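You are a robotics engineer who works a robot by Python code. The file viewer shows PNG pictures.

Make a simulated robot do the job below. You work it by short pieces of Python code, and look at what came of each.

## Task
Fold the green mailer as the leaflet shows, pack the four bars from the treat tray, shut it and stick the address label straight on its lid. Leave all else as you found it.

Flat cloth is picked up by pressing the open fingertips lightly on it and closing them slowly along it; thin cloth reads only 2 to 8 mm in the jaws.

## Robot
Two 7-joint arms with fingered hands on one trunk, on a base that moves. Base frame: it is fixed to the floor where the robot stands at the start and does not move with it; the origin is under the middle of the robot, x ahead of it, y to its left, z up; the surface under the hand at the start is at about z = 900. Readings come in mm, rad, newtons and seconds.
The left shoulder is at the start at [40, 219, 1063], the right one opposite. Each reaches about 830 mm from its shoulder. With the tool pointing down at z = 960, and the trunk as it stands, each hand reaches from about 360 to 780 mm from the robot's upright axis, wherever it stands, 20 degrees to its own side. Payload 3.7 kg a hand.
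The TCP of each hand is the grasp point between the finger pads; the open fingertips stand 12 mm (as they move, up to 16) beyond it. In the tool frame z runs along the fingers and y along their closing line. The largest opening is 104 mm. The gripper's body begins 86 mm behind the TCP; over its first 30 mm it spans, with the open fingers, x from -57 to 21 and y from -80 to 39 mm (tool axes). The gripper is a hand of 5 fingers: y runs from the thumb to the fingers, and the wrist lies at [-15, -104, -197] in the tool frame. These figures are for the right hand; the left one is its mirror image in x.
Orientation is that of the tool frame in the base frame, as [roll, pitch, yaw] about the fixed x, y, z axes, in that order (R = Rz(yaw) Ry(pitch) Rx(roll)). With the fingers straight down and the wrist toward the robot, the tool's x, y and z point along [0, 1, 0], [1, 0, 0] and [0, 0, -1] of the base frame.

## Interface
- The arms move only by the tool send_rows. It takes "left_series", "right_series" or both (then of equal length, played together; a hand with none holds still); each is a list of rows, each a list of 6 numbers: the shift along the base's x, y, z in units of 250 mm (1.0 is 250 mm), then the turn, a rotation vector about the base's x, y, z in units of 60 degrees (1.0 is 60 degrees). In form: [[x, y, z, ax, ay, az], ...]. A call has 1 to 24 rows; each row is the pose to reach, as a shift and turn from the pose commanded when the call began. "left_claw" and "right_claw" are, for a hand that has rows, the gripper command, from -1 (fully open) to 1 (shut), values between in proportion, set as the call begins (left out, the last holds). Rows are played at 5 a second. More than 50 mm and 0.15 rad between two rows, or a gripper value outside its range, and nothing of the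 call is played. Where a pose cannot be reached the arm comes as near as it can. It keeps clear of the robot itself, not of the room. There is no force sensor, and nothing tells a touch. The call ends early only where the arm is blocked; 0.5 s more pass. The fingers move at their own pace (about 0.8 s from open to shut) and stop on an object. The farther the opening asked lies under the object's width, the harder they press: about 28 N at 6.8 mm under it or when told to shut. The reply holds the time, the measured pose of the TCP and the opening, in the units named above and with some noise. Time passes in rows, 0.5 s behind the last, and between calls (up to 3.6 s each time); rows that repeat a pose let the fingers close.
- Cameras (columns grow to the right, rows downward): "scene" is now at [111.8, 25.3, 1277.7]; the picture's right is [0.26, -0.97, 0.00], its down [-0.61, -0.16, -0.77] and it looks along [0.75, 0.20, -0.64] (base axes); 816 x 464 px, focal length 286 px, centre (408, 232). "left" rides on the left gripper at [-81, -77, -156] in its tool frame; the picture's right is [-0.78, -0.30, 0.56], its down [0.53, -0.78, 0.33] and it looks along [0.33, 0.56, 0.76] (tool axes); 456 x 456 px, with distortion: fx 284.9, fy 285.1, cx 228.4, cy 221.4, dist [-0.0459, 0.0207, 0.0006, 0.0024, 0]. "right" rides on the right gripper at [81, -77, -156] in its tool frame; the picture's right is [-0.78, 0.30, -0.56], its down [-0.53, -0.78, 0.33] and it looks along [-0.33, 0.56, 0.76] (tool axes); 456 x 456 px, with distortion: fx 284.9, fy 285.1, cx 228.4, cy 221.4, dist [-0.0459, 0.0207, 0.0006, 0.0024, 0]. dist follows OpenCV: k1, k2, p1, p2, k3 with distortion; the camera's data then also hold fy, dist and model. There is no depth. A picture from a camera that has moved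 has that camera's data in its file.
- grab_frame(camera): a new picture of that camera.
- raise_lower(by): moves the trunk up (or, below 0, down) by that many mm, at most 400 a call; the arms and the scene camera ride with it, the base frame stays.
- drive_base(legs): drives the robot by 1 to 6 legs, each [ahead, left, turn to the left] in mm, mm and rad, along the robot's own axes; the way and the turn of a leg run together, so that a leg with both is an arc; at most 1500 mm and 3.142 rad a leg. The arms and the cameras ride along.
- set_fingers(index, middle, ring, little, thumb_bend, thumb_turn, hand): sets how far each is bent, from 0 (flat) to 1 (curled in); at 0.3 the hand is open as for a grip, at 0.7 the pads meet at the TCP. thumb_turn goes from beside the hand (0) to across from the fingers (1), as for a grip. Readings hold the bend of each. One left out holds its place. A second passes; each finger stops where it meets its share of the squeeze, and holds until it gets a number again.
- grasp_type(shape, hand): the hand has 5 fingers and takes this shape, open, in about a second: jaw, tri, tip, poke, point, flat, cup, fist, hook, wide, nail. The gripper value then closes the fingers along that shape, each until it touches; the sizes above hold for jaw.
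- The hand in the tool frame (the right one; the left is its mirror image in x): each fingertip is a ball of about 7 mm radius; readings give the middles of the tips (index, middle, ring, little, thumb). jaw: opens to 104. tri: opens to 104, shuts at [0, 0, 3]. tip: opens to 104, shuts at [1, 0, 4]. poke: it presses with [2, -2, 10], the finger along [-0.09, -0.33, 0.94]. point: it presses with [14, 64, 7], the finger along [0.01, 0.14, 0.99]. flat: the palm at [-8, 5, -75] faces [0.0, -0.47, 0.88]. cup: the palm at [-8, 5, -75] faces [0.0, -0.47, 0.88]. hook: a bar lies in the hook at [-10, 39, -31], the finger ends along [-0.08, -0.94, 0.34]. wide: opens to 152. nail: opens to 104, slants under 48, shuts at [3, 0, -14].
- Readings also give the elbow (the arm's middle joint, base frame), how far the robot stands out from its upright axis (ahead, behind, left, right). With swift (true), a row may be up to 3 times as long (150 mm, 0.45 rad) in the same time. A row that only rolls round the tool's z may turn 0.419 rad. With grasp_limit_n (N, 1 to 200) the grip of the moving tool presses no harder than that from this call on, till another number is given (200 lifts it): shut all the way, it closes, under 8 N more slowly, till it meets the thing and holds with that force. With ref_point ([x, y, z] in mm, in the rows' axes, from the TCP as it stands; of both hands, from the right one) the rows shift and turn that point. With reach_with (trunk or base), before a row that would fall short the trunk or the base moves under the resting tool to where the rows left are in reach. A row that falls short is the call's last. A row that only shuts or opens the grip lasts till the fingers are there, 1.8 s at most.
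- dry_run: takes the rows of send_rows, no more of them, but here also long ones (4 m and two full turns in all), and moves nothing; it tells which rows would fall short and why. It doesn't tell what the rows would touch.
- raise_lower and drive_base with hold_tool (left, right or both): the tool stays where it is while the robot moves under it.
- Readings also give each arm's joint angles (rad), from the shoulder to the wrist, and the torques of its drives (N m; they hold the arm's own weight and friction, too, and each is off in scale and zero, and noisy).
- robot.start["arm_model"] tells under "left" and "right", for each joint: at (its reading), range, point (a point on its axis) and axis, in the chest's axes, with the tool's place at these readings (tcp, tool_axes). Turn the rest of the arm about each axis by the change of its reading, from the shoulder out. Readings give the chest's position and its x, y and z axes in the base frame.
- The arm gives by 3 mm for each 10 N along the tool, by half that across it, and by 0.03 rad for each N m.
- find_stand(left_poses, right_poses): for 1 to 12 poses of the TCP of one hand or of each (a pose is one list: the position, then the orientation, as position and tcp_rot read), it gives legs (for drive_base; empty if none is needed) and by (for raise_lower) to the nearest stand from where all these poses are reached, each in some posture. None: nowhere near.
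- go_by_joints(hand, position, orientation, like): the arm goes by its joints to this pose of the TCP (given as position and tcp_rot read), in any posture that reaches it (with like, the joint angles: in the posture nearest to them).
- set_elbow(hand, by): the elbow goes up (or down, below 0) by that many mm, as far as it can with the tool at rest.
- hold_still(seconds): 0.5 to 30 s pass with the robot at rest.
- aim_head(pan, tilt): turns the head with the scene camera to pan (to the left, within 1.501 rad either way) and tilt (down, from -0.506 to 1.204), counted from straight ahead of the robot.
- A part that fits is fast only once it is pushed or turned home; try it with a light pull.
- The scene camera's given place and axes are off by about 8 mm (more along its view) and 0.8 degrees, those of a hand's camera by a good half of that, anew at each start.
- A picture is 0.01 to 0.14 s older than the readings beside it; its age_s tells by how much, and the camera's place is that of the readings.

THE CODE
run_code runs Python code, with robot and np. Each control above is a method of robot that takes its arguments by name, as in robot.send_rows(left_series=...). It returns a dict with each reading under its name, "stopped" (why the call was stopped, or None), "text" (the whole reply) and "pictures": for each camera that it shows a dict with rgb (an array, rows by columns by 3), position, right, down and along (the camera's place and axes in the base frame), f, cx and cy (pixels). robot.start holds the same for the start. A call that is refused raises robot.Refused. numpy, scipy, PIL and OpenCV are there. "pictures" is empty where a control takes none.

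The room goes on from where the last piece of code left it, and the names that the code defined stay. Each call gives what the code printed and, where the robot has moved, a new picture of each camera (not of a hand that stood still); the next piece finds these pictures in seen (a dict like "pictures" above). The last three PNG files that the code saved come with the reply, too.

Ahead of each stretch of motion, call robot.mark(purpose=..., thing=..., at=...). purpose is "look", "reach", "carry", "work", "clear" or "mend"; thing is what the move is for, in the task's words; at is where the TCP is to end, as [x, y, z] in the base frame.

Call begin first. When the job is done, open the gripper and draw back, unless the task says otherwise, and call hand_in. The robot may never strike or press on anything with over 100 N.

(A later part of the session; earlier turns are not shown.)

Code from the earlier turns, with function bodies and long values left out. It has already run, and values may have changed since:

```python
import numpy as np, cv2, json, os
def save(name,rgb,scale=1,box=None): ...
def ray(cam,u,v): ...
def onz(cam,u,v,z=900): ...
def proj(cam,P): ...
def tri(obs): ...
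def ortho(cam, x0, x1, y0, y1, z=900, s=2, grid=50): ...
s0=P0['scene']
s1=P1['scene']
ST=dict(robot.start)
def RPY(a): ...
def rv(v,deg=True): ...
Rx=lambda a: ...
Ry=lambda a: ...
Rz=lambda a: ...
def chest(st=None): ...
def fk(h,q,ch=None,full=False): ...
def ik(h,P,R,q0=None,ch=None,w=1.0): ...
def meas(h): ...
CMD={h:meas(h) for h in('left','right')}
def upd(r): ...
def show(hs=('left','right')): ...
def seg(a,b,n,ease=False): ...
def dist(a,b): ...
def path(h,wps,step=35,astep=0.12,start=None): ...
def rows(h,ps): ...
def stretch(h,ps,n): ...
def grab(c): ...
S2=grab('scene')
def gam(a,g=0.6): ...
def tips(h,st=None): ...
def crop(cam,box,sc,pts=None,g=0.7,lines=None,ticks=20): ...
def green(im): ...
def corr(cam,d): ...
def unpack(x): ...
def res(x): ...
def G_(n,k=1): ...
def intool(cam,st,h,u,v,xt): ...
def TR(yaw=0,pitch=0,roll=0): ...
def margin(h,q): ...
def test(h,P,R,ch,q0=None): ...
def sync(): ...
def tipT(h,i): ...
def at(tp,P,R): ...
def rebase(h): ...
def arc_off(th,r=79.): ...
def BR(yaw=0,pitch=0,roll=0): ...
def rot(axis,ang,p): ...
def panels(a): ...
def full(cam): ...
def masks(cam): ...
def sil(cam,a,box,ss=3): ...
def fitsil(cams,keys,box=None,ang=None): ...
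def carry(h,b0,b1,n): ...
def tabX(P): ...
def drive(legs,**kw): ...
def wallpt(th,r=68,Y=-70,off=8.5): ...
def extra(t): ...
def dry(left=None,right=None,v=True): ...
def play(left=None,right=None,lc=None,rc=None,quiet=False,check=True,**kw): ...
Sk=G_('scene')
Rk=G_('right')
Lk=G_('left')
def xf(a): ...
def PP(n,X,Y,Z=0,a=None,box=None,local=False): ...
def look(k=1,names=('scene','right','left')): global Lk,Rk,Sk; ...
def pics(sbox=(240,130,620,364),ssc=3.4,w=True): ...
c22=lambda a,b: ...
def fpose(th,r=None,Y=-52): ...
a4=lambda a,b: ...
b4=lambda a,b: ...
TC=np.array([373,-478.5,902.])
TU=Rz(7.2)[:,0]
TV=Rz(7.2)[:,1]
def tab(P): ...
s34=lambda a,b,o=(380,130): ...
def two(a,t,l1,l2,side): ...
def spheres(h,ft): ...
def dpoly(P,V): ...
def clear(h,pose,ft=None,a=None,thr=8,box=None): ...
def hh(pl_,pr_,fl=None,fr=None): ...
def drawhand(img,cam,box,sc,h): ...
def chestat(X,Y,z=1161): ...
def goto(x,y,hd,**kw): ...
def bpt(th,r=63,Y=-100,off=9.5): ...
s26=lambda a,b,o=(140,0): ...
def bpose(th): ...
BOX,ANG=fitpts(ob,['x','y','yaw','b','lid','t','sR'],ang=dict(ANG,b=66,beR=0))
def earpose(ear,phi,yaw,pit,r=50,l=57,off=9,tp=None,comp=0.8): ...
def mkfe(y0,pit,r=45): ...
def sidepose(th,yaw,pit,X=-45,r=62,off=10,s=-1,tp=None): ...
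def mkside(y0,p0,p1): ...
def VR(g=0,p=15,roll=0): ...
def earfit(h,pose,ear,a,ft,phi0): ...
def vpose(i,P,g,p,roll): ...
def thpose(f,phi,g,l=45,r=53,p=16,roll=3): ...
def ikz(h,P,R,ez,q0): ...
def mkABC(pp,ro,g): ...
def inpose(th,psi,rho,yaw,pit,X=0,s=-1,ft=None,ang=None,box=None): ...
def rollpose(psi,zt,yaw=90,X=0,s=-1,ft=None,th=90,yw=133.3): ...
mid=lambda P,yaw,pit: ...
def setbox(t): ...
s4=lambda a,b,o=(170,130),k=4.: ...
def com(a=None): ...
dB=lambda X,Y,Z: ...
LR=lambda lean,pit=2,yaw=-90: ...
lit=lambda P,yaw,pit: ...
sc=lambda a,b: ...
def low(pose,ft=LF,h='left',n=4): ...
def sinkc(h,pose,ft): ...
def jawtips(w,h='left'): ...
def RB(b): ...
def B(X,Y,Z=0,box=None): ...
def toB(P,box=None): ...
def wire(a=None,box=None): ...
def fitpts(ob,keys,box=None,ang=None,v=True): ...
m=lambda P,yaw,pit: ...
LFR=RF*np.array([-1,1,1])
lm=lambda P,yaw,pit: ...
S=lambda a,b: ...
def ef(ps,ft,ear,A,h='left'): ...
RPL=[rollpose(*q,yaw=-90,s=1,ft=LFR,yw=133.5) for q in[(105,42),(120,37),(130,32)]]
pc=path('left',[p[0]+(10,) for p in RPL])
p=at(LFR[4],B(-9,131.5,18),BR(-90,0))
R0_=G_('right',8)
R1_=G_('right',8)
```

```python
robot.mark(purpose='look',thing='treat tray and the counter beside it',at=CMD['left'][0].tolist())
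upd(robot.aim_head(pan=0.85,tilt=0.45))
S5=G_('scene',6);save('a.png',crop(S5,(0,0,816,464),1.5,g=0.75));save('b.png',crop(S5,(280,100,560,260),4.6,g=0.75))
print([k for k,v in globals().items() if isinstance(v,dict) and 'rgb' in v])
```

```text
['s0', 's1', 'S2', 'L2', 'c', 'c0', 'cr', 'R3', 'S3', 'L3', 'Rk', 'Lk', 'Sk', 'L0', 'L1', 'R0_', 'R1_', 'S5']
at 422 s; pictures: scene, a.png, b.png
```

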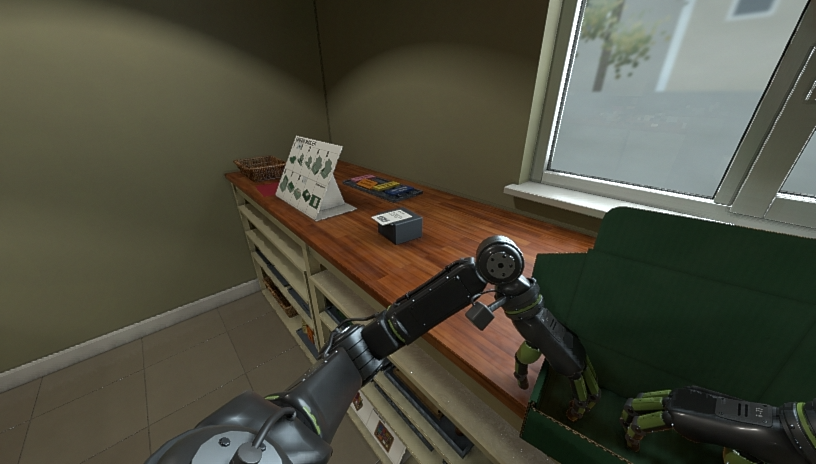

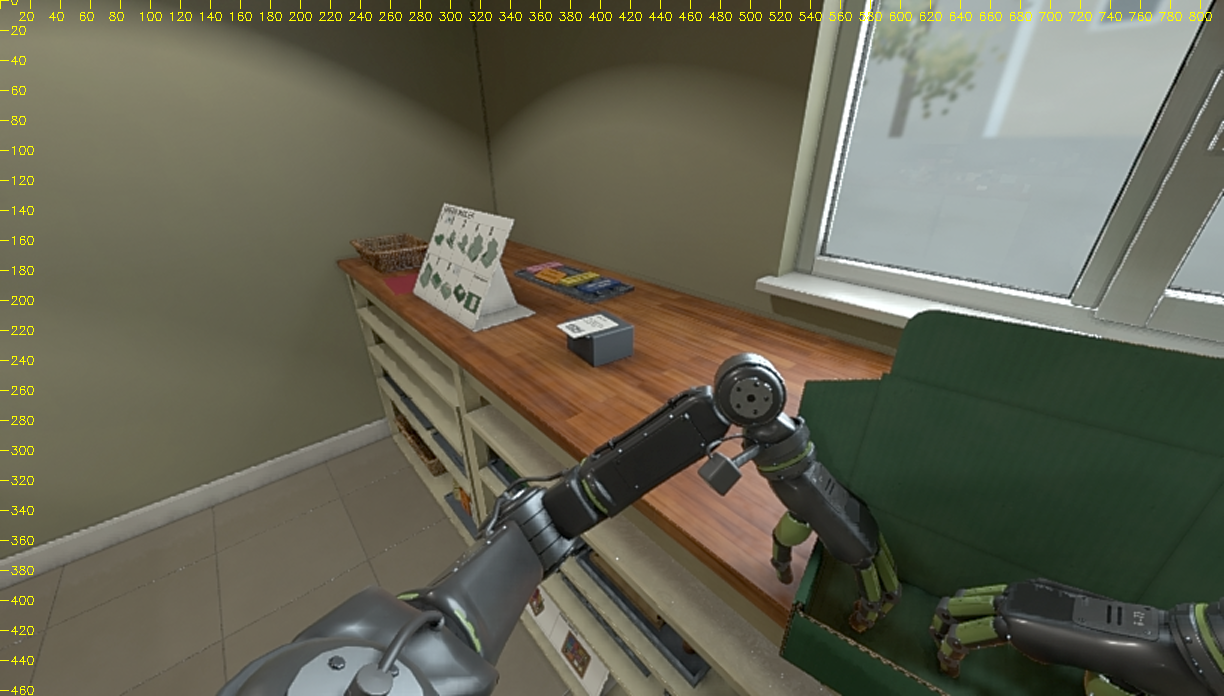

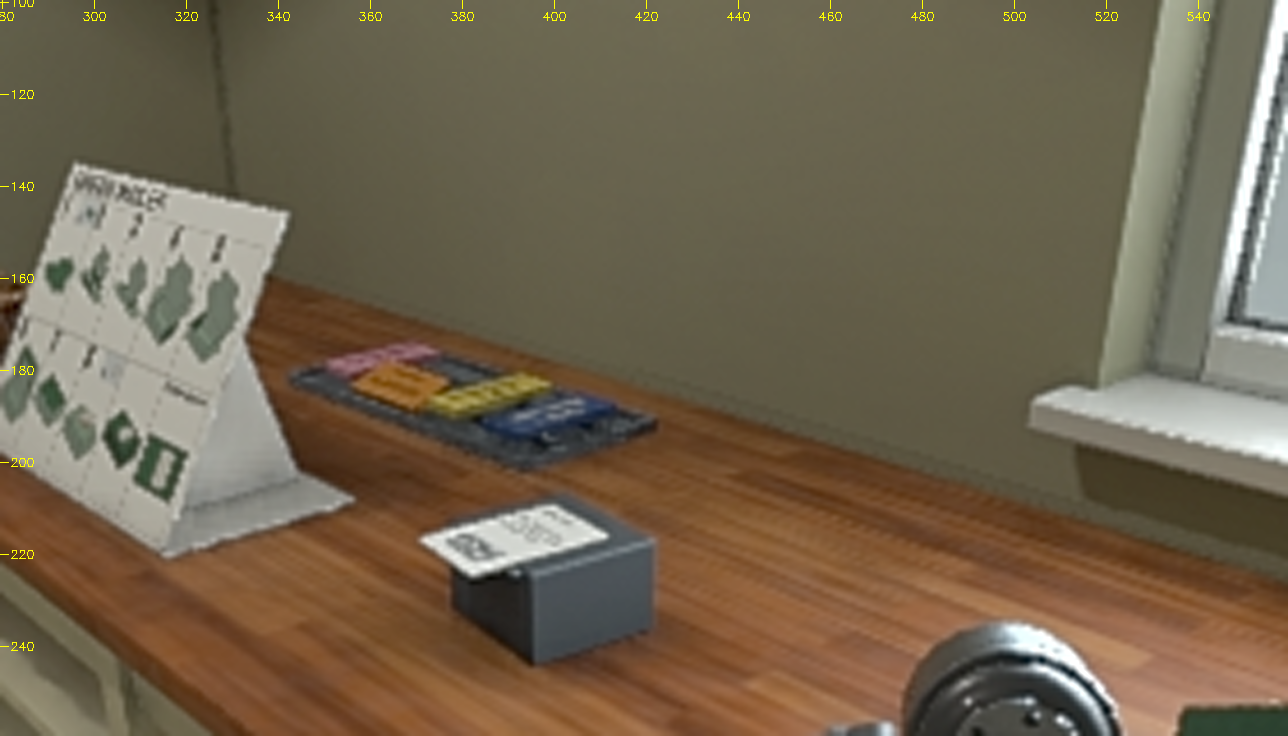

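```python
z46=lambda a,b:(280+a/4.6-.4,100+b/4.6-.4)
def T3(P): return np.r_[tab(P),P[2]].round().tolist()
for n,uv,z in[('tray front right',(528,470),900),('tray back right',(657,428),902),('tray front left',(292,382),902),('stand FR',(165,557),900),('stand BR',(355,499),900),('disp FR',(533,662),900),('disp BR',(655,625),900),('disp FL',(452,607),900),
 ('blue a',(484,424),922),('blue b',(520,436),922),('blue c',(617,404),922),('yellow a',(425,408),922),('yellow c',(553,383),922),('orange a',(352,385),922),('orange b',(410,408),922),('orange c',(450,382),922),('pink a',(326,363),922),('pink c',(440,349),922),('back edge',(900,490),900)]:
    P=onz(S5,*z46(*uv),z);print(n,P.round(),tab(P).round())
for k in('s0','s1','S2','S3'):print(k,np.round(globals()[k]['position']),np.round(globals()[k]['along'],2))
save('a.png',crop(s1,(0,0,816,464),1.5,g=0.75));save('b.png',crop(S2,(0,0,816,464),1.5,g=0.75));save('c.png',crop(s0,(0,0,816,464),1.5,g=0.75))
print(TU,TV,TC)
```

```text
tray front right [680. 642. 900.] [ 445. 1073.]
tray back right [860. 670. 902.] [ 627. 1079.]
tray front left [ 608. 1062.  902.] [ 426. 1499.]
stand FR [314. 635. 900.] [  81. 1112.]
stand BR [505. 668. 900.] [ 274. 1121.]
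disp FR [470. 299. 900.] [194. 759.]
disp BR [577. 296. 900.] [300. 743.]
disp FL [466. 411. 900.] [204. 871.]
blue a [684. 735. 922.] [ 461. 1165.]
blue b [694. 680. 922.] [ 464. 1109.]
blue c [837. 713. 922.] [ 610. 1124.]
yellow a [660. 820. 922.] [ 448. 1252.]
yellow c [825. 820. 922.] [ 611. 1232.]
orange a [633. 945. 922.] [ 437. 1380.]
orange b [647. 829. 922.] [ 436. 1263.]
orange c [730. 892. 922.] [ 526. 1314.]
pink a [ 648. 1049.  922.] [ 464. 1481.]
pink c [ 791. 1027.  922.] [ 603. 1441.]
back edge [939. 393. 900.] [671. 793.]
s0 [ 112.   25. 1278.] [ 0.8  0.2 -0.6]
s1 [  79.   82. 1291.] [ 0.5  0.7 -0.5]
S2 [ 108.   54. 1298.] [ 0.8  0.5 -0.4]
S3 [ 123.  -76. 1370.] [ 0.7  0.  -0.7]
[1.  0.1 0. ] [-0.1  1.   0. ] [ 373.  -478.5  902. ]
at 422 s; pictures: a.png, b.png, c.png
```

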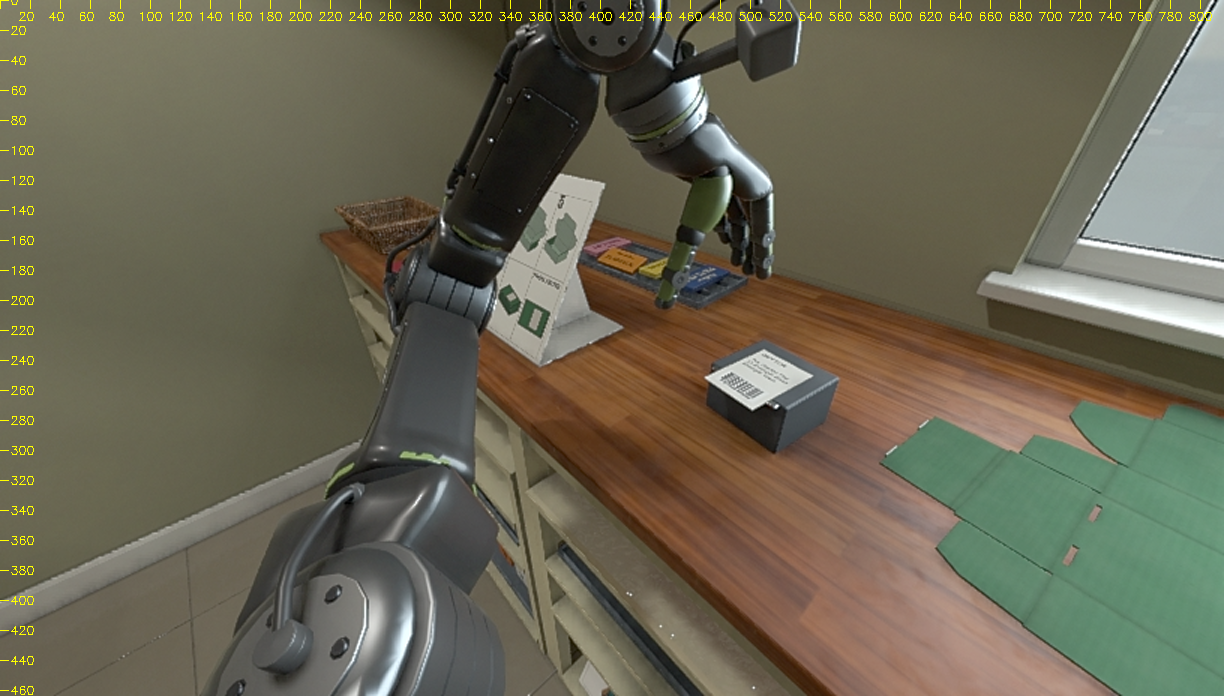

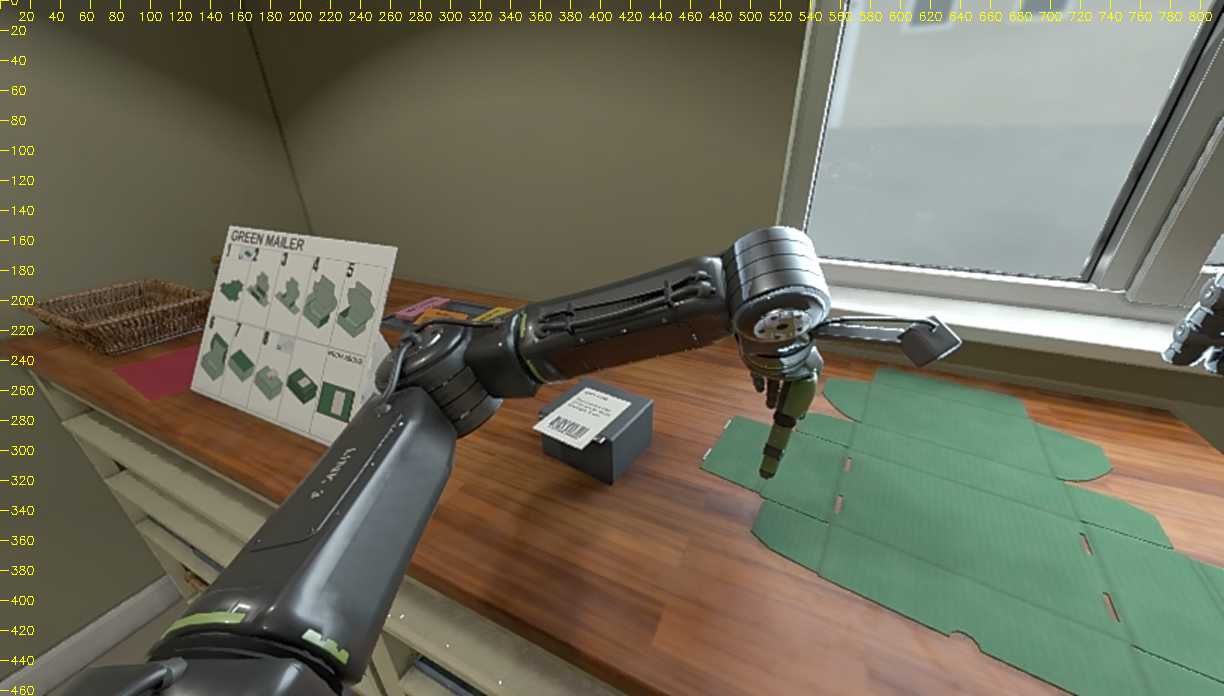

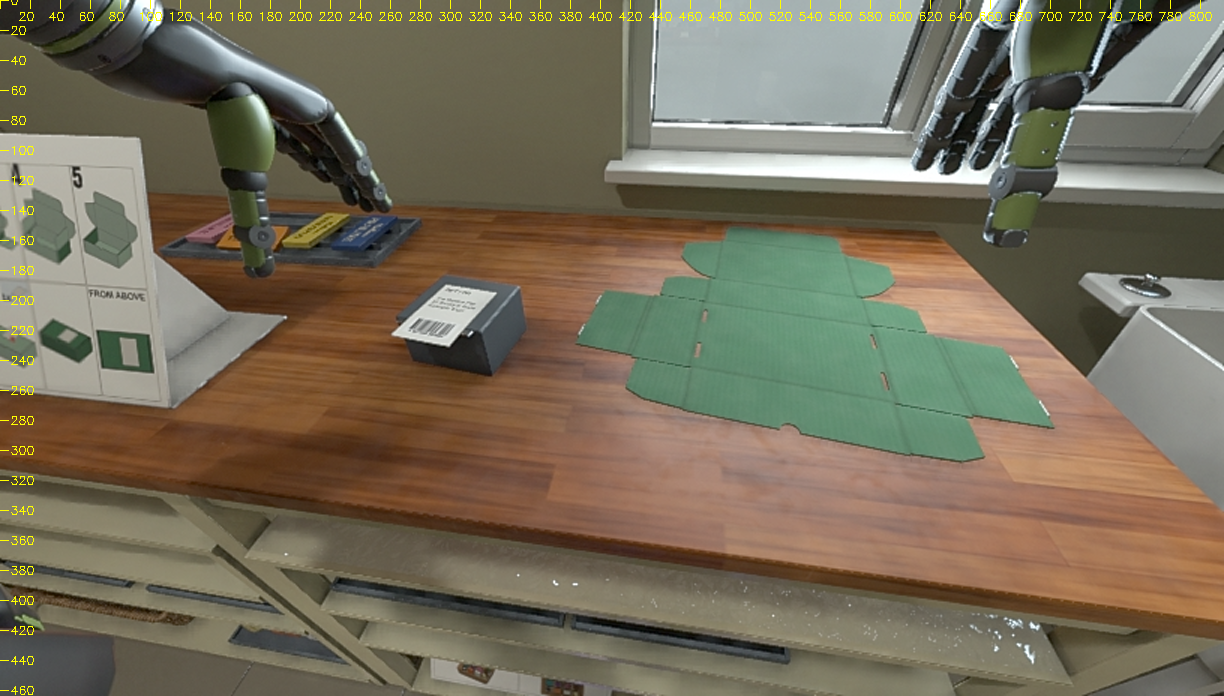

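```python
def CP(d,v,z=900): P=TC+d*TU+v*TV;P=P.copy();P[2]=z;return P
BOX['c']=BOX['c']+dB(0,2.5,0)
p=(B(14,120.5,42),BR(-90,0))
robot.mark(purpose='reach',thing='left wall of the green mailer',at=p[0].tolist())
upd(robot.aim_head(pan=0.25,tilt=0.8))
play(left=path('left',[p+(16,)]),quiet=True)
upd(robot.grasp_type(shape='tri',hand='left'));print(np.array(ST['left_fingertips']).round().tolist())
play(left=[p]*2,lc=1,grasp_limit_n=18);print(toB(tips('left')).round().tolist(),ST['left_bend'])
look();pics(sbox=(330,100,630,300),ssc=4.2)
```

```text
[[-7.0, 55.0, 4.0], [9.0, 60.0, 4.0], [25.0, -7.0, -51.0], [37.0, -9.0, -57.0], [-0.0, -59.0, 3.0]]
left p [ 394.8 -273.2  942.7] err [ 1.4  0.6 -1.3] rerr [ 0.3 -0.  -0.5] w 34.9 q [0.92, 0.64, -0.44, 1.75, 1.48, -1.76, -0.56] elb [169.4, -76.6, 959.4]
t 429.8 stopped None chest [-45.3, -499.6, 1102.6]
[[7.0, 87.0, 32.0], [25.0, 122.0, 38.0], [40.0, 124.0, 102.0], [51.0, 128.0, 110.0], [15.0, 140.0, 39.0]] [0.43, 0.72, 1.0, 1.0, 0.6, 1.0]
at 430 s; pictures: scene, left, a.png, b.png, c.png
```

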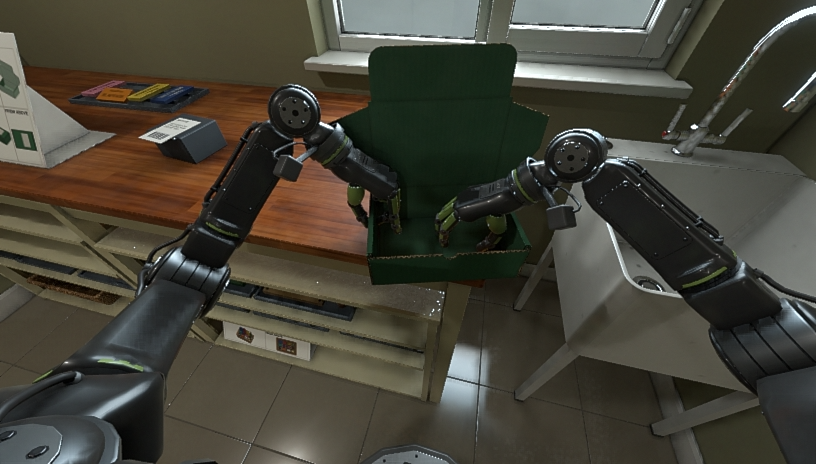

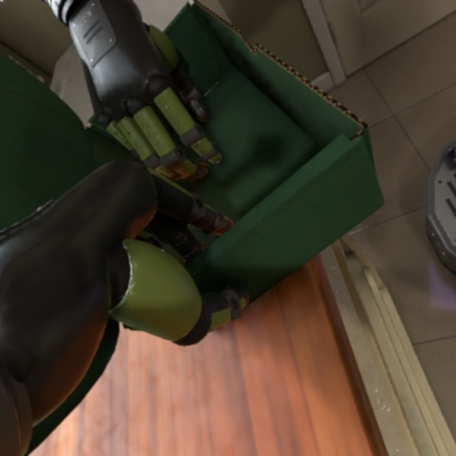

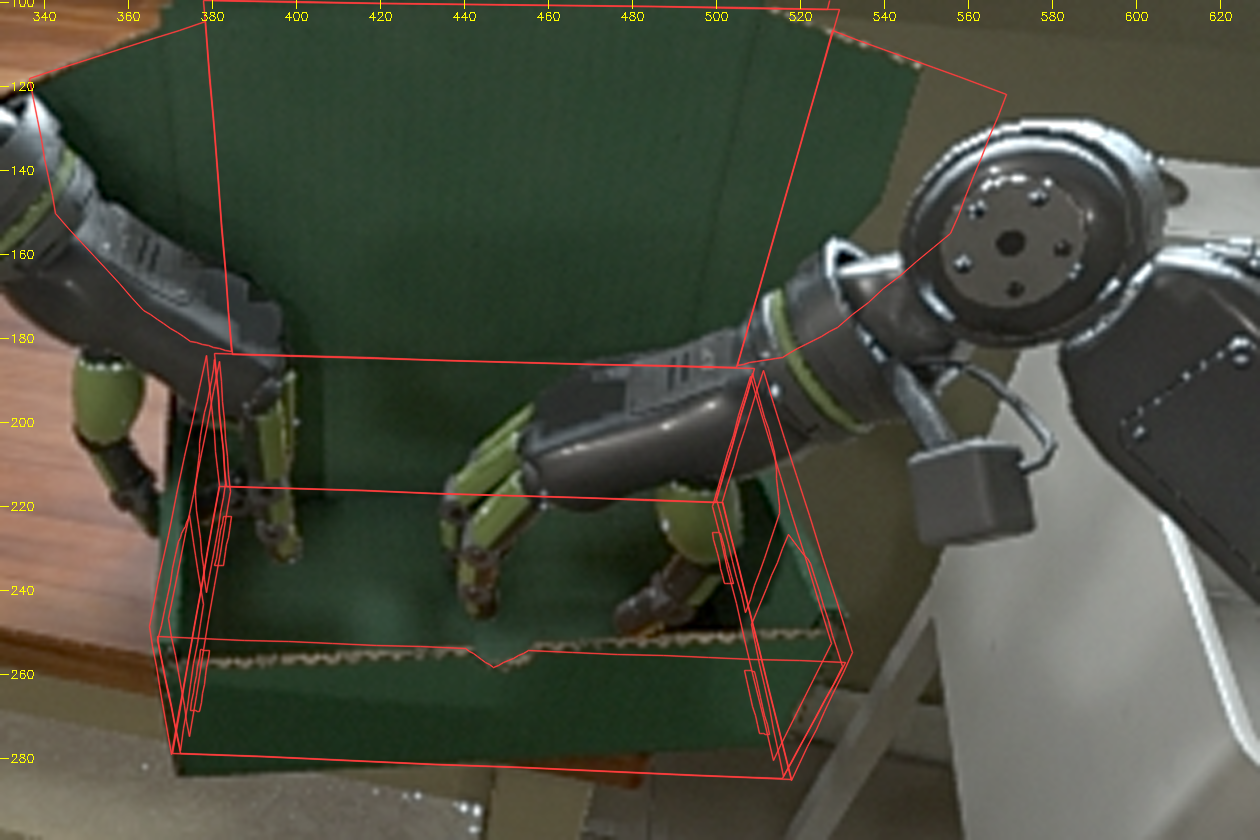

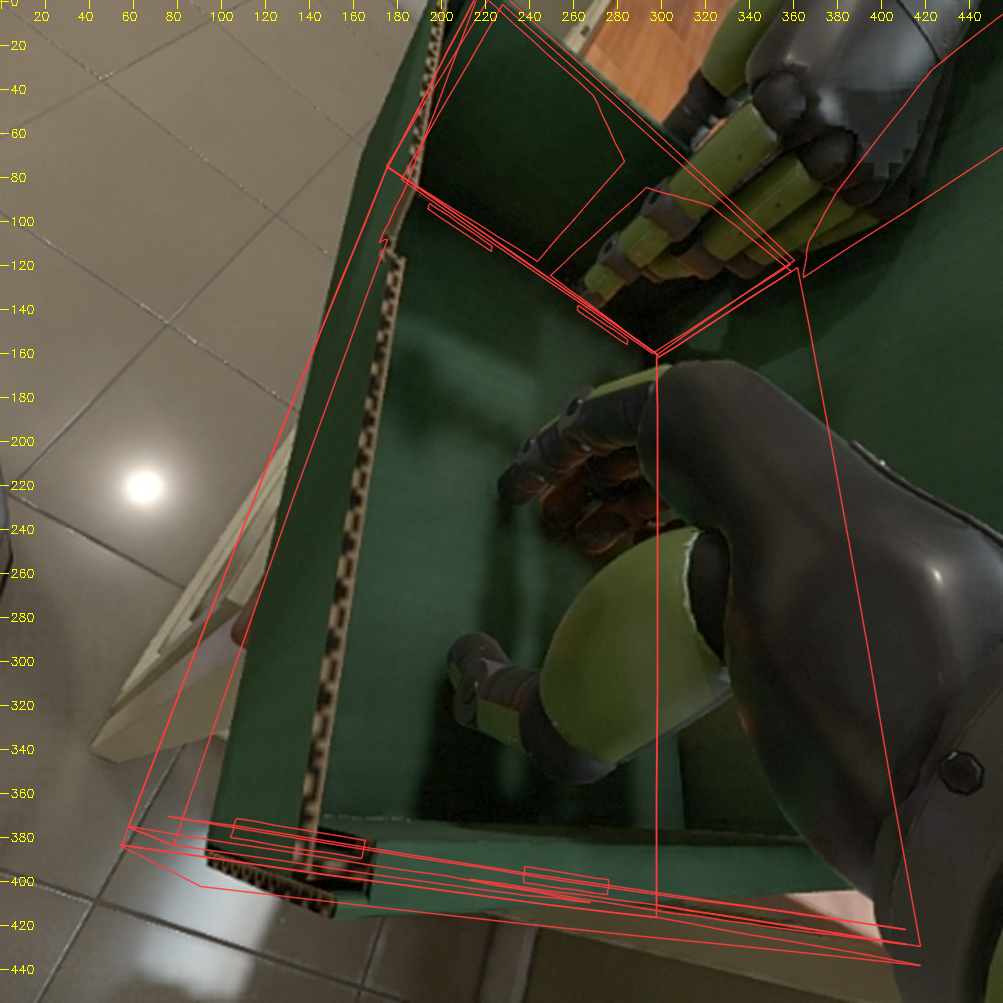

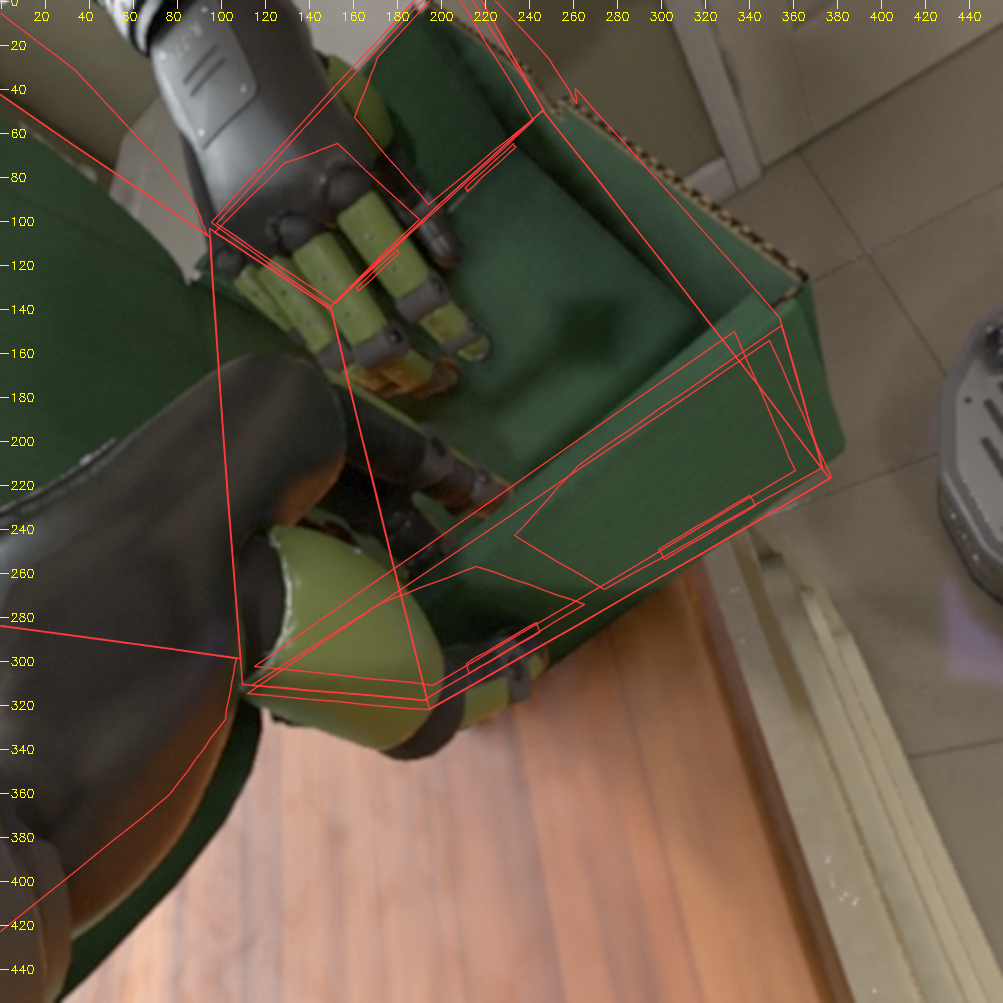

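```python
play(left=[CMD['left']]*2,lc=1);print(toB(tips('left')).round().tolist(),ST['left_bend'],np.array(ST['left_fingertips']).round().tolist());show(['right']);print(ST['right_bend'],ST['right_joint torques'])
look();pics(sbox=(330,100,630,300),ssc=4.2,w=False)
```

```text
left p [ 395.3 -273.   942.9] err [ 1.9  0.8 -1.1] rerr [ 0.1 -0.1 -0.2] w 29.0 q [0.92, 0.64, -0.43, 1.75, 1.48, -1.76, -0.56] elb [168.2, -76.6, 958.5]
t 430.4 stopped None chest [-45.1, -499.5, 1102.6]
[[8.0, 84.0, 34.0], [23.0, 121.0, 40.0], [41.0, 125.0, 105.0], [53.0, 126.0, 111.0], [15.0, 138.0, 39.0]] [0.45, 0.72, 1.0, 1.0, 0.6, 1.0] [[-8.0, 37.0, 6.0], [7.0, -0.0, 1.0], [25.0, -4.0, -64.0], [38.0, -6.0, -70.0], [-1.0, -18.0, 2.0]]
right p [ 427.4 -436.9  912.4] err [0.6 0.8 6.6] rerr [ 1.2 -0.1  0.1] w 49.0 q [1.21, 0.38, -1.02, 1.52, 1.57, -1.36, -0.58] elb [312.4, -784.5, 1011.1]
t 430.4 stopped None chest [-45.1, -499.5, 1102.6]
[0.45, 0.41, 0.45, 0.44, 0.5, 1.0] [11.3, 0.7, 0.36, 0.84, -0.37, -1.15, 0.04]
at 430 s; pictures: scene, left, a.png, b.png, c.png
```

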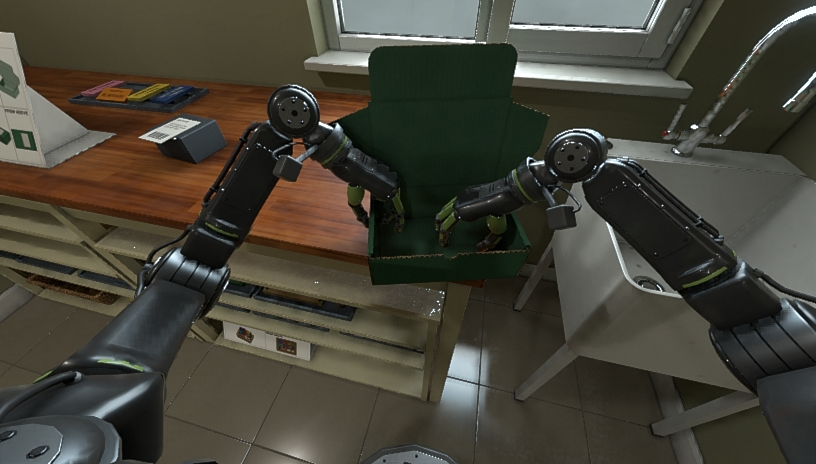

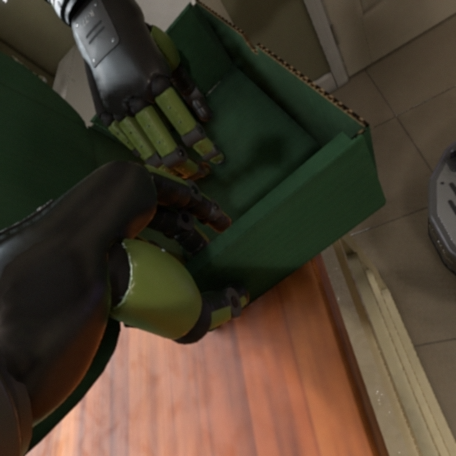

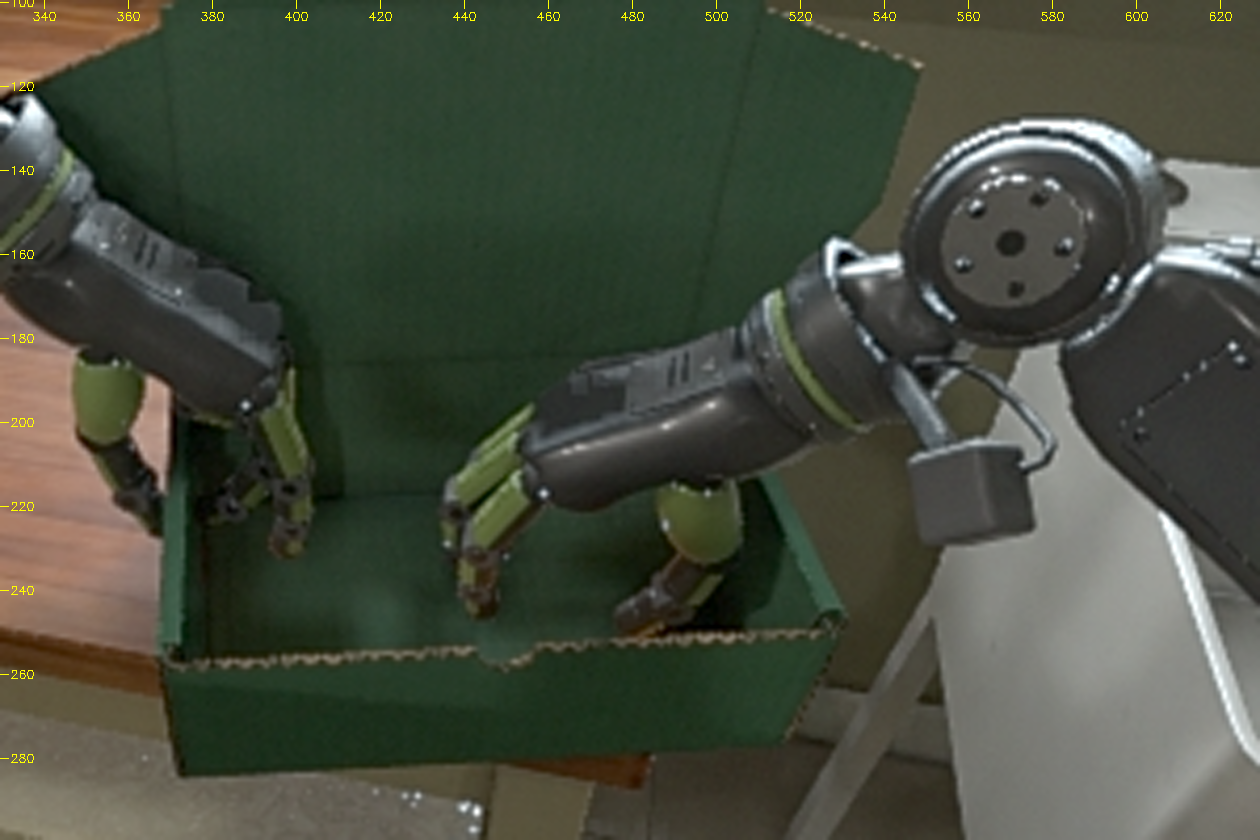

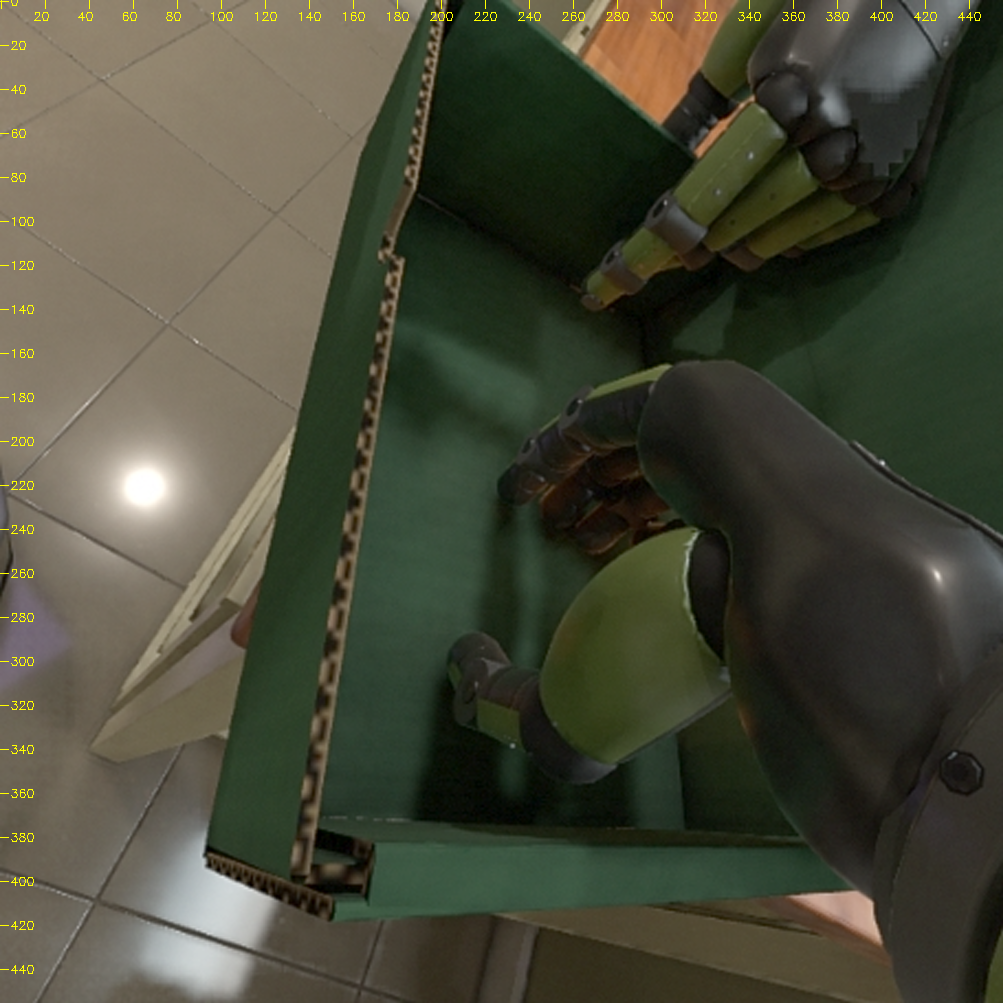

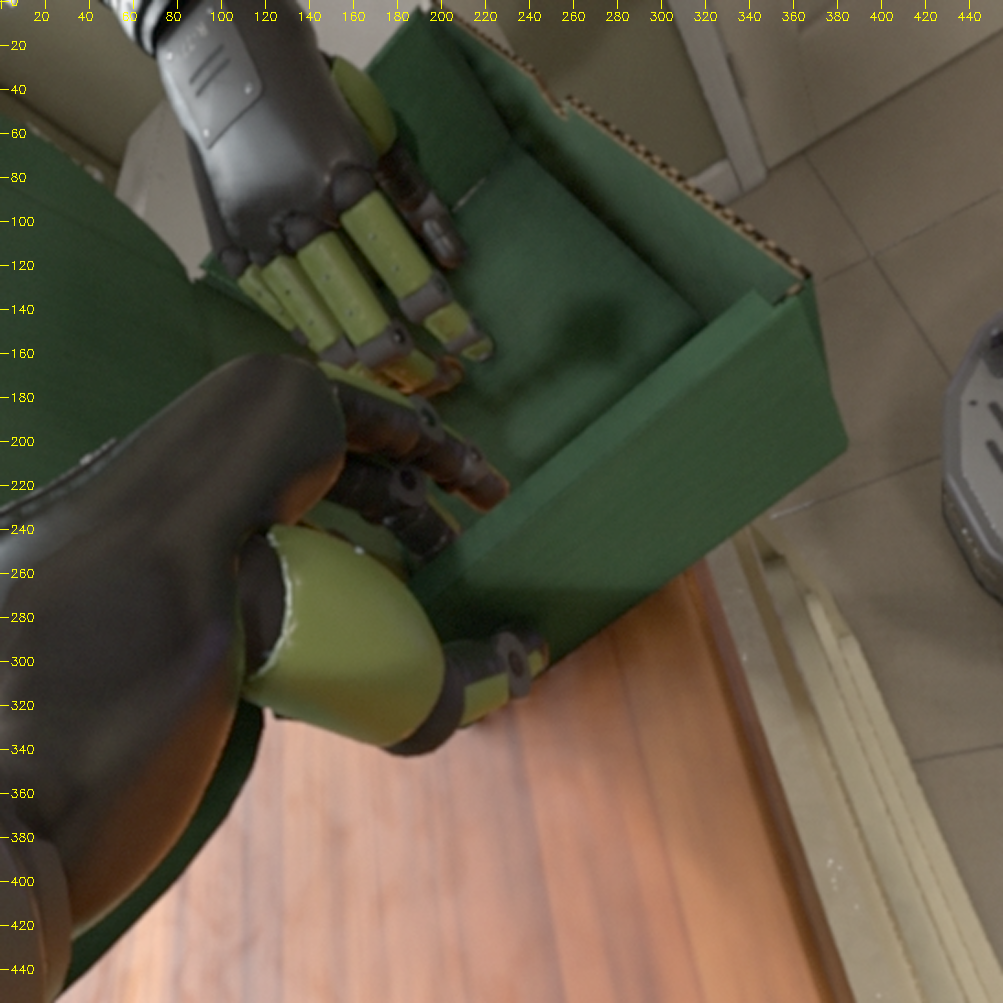

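```python
upd(robot.set_fingers(index=0.74,hand='left'));print(np.array(ST['left_fingertips']).round().tolist(),ST['left_bend'])
p0,R0=meas('right');CMD['right']=(CMD['right'][0],R0)
pr=path('right',[(p0+np.array([0,0,30]),None,20),(p0+dB(-8,-5,105),None,30),(p0+dB(-70,-60,150),BR(60,8),35)])
robot.mark(purpose='clear',thing='green mailer',at=pr[-1][0].tolist())
play(right=pr);print(np.array(ST['left_fingertips']).round().tolist(),ST['left_bend']);show(['left'])
upd(robot.hold_still(seconds=0.5))
look();pics(sbox=(330,100,630,300),ssc=4.2,w=False)
```

```text
[[-7.0, 10.0, 2.0], [8.0, -1.0, 3.0], [25.0, -4.0, -64.0], [38.0, -6.0, -70.0], [-1.0, -18.0, 2.0]] [0.7, 0.72, 1.0, 1.0, 0.6, 1.0]
right p [ 382.7 -520.3 1060.8] err [ 3.3 -4.6 -1.6] rerr [-0.9  0.6 -0.4] w 49.0 q [1.38, 0.66, -0.82, 1.91, 1.67, -1.45, -0.02] elb [292.7, -865.0, 1067.8]
t 433.8 stopped None chest [-44.7, -500.8, 1102.1]
[[-7.0, 10.0, 2.0], [8.0, 0.0, 3.0], [25.0, -4.0, -64.0], [38.0, -6.0, -70.0], [-2.0, -17.0, 2.0]] [0.7, 0.72, 1.0, 1.0, 0.61, 1.0]
left p [ 395.2 -274.8  943.7] err [ 1.8 -1.  -0.3] rerr [ 0.1 -0.1 -0.2] w 12.3 q [0.92, 0.64, -0.43, 1.76, 1.48, -1.76, -0.56] elb [168.2, -76.6, 958.5]
t 433.8 stopped None chest [-44.7, -500.8, 1102.1]
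at 434 s; pictures: scene, right, left, a.png, b.png, c.png
```

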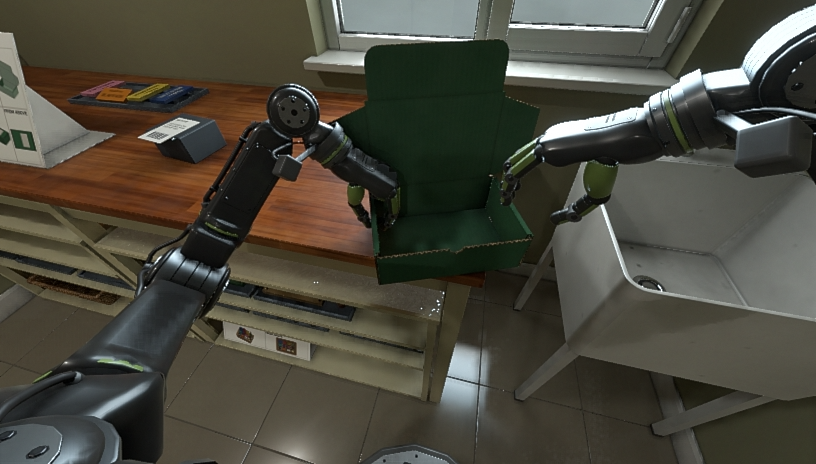

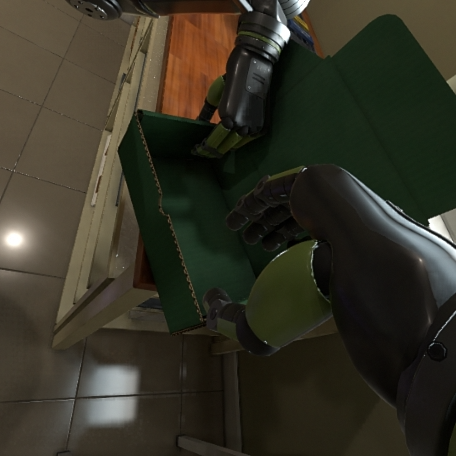

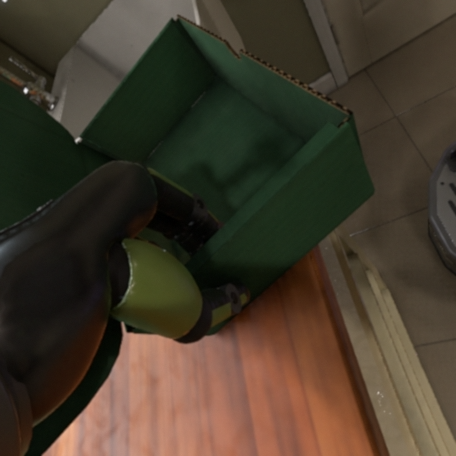

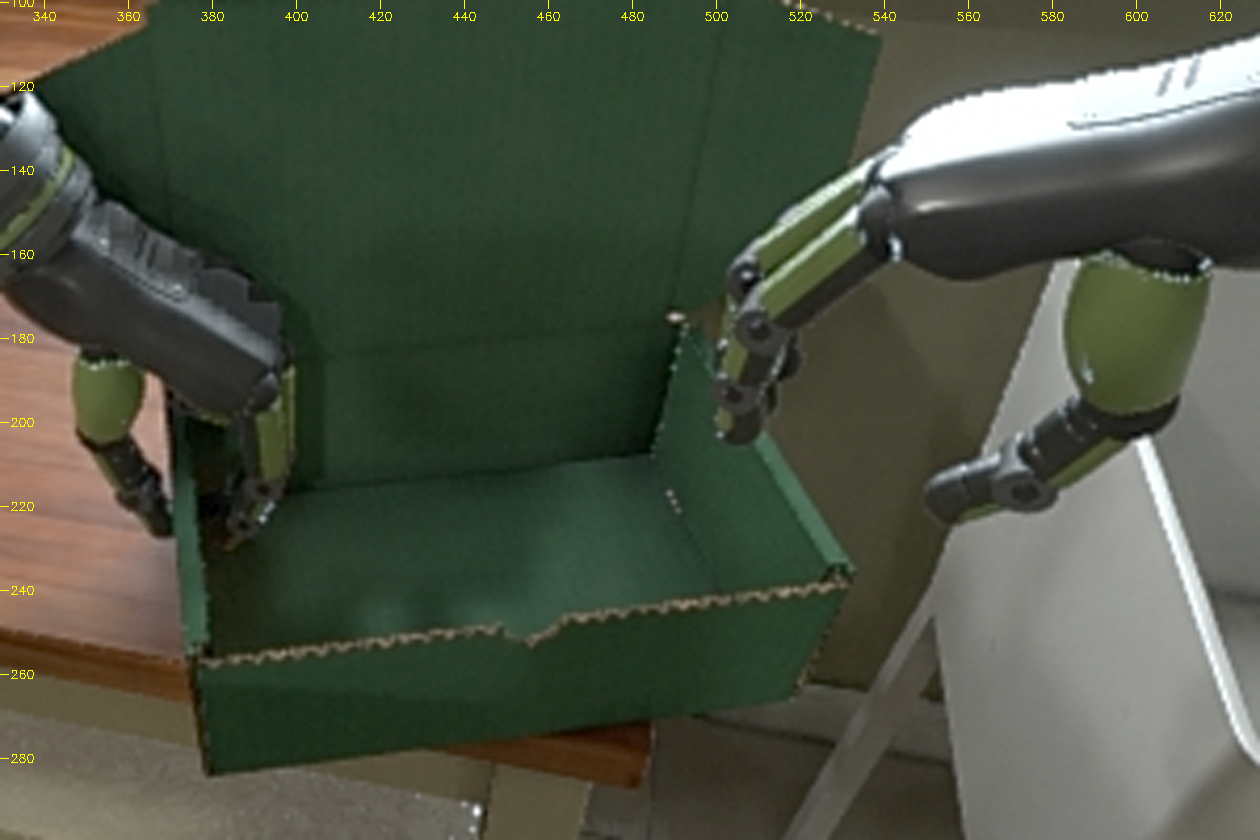

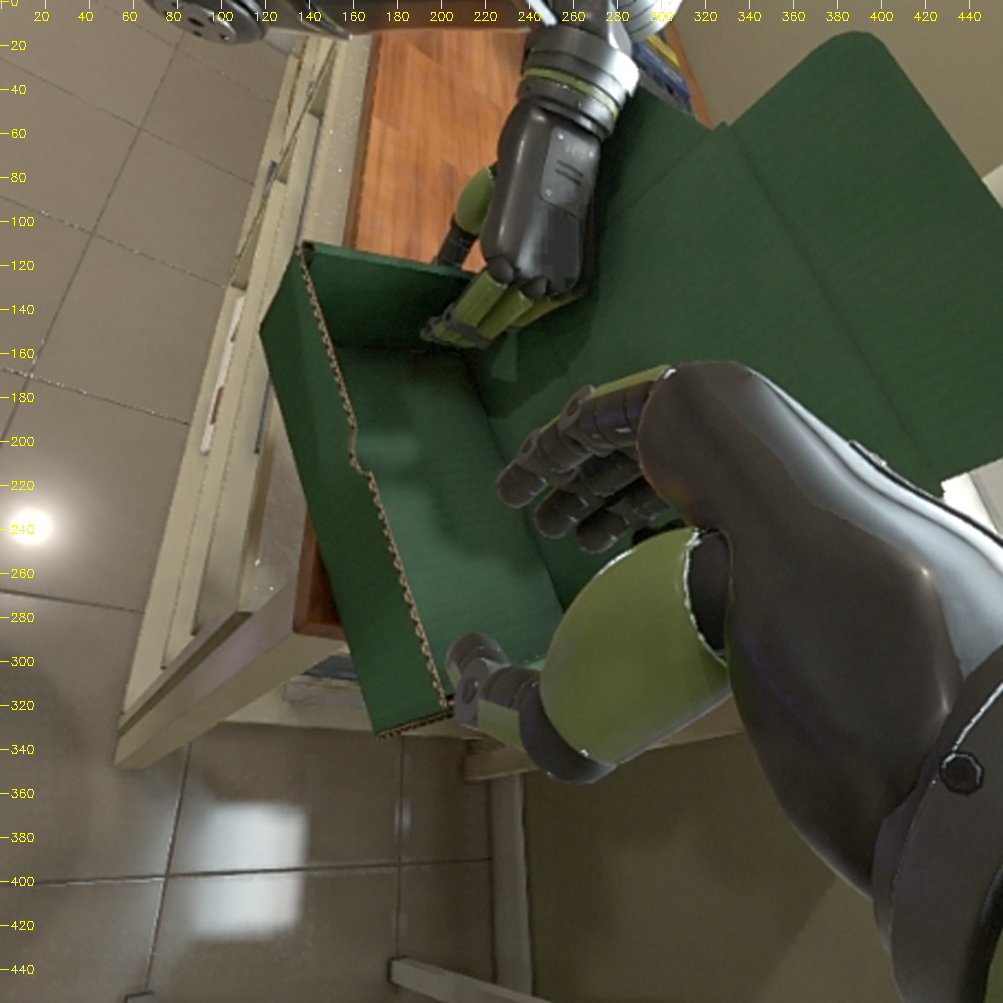

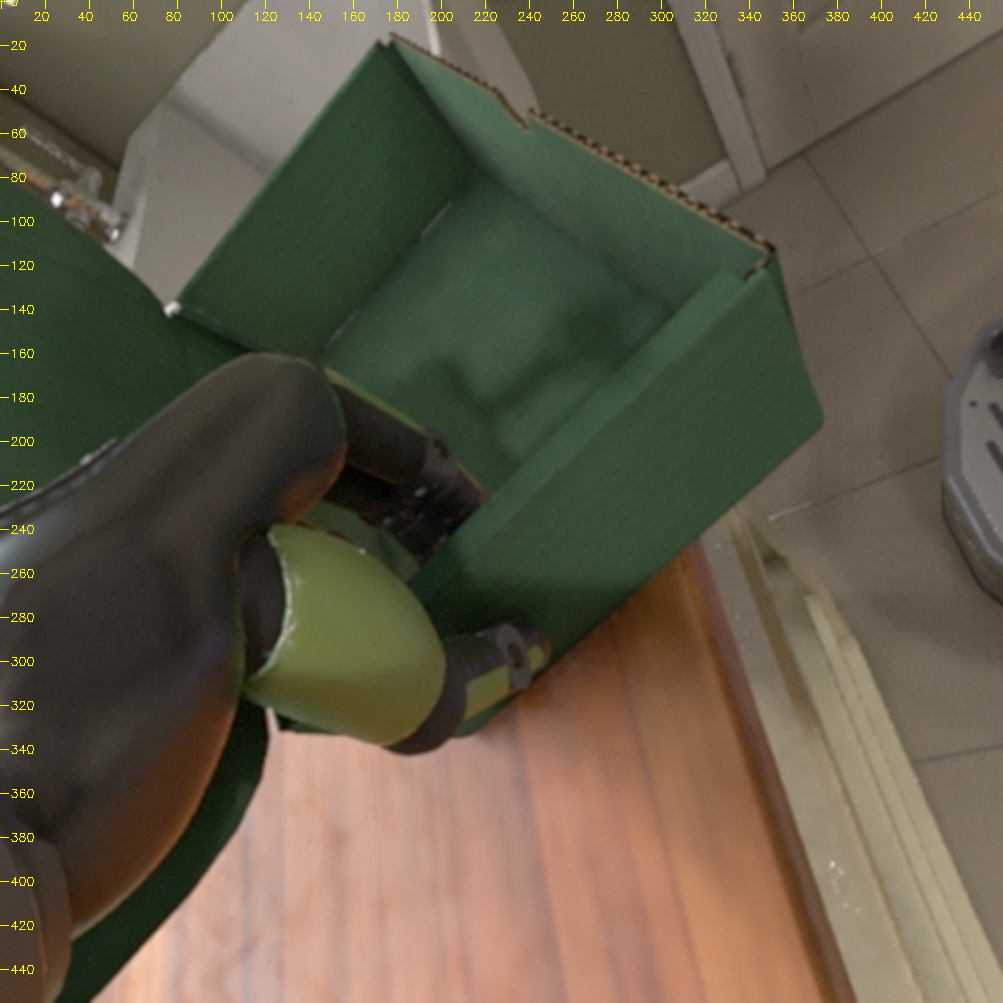

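```python
S=lambda a,b,o=(330,100),k=4.2:(o[0]+a/k-.4,o[1]+b/k-.4)
ob=[(Sk,'f',-159,120.5,S(200,664)),(Sk,'f',-159,-120.5,S(845,582)),(Sk,'floor',-80,124,S(208,775)),(Sk,'floor',-80,-124,S(795,698)),(Sk,'b',159.5,-117,S(677,320)),(Sk,'floor',80,-117.5,S(654,456)),
(Lk,'f',-159,120.5,c22(772,250)),(Lk,'f',-159,-120.5,c22(390,36)),(Lk,'floor',-80,124,c22(822,422)),(Lk,'b',159.5,-117,c22(172,309)),
(Rk,'f',-159,120.5,c22(302,247)),(Rk,'floor',-80,124,c22(261,331)),(Rk,'floor',-80,-124,c22(378,737)),(Rk,'f',-159,-120.5,c22(443,708))]
b_,a_=fitpts(ob,['x','y','z','yaw','roll','pit'],box=dict(BOX,yaw=30),ang=dict(ANG,f=88,b=89));BOX.update(b_);ANG.update(a_)
print(tab(BOX['c']),toB(tips('left')).round().tolist(),tab(np.r_[ST['robot x, y, heading'][:2],0]))
pics(sbox=(330,30,630,300),ssc=3.6)
```

```text
res [[-0.6, -2.5], [-0.0, -1.0], [-1.1, -0.4], [-1.0, 0.1], [1.0, -0.0], [-1.0, -1.3], [-0.2, -0.1], [-0.5, 0.2], [4.3, 2.1], [0.2, -1.1], [-0.5, 0.5], [-1.3, 0.6], [-1.1, 1.6], [2.8, 1.1]]
{'c': array([ 430.1, -384.5,  901.3]), 'yaw': 29.974516829174004, 'roll': 0.6634103424136345, 'pit': -0.6286519490776151} {}
[68.5 86.1] [[16.0, 105.0, 39.0], [33.0, 111.0, 38.0], [51.0, 113.0, 105.0], [63.0, 111.0, 111.0], [27.0, 130.0, 39.0]] [-413.1   27.5]
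at 434 s; pictures: a.png, b.png, c.png
```

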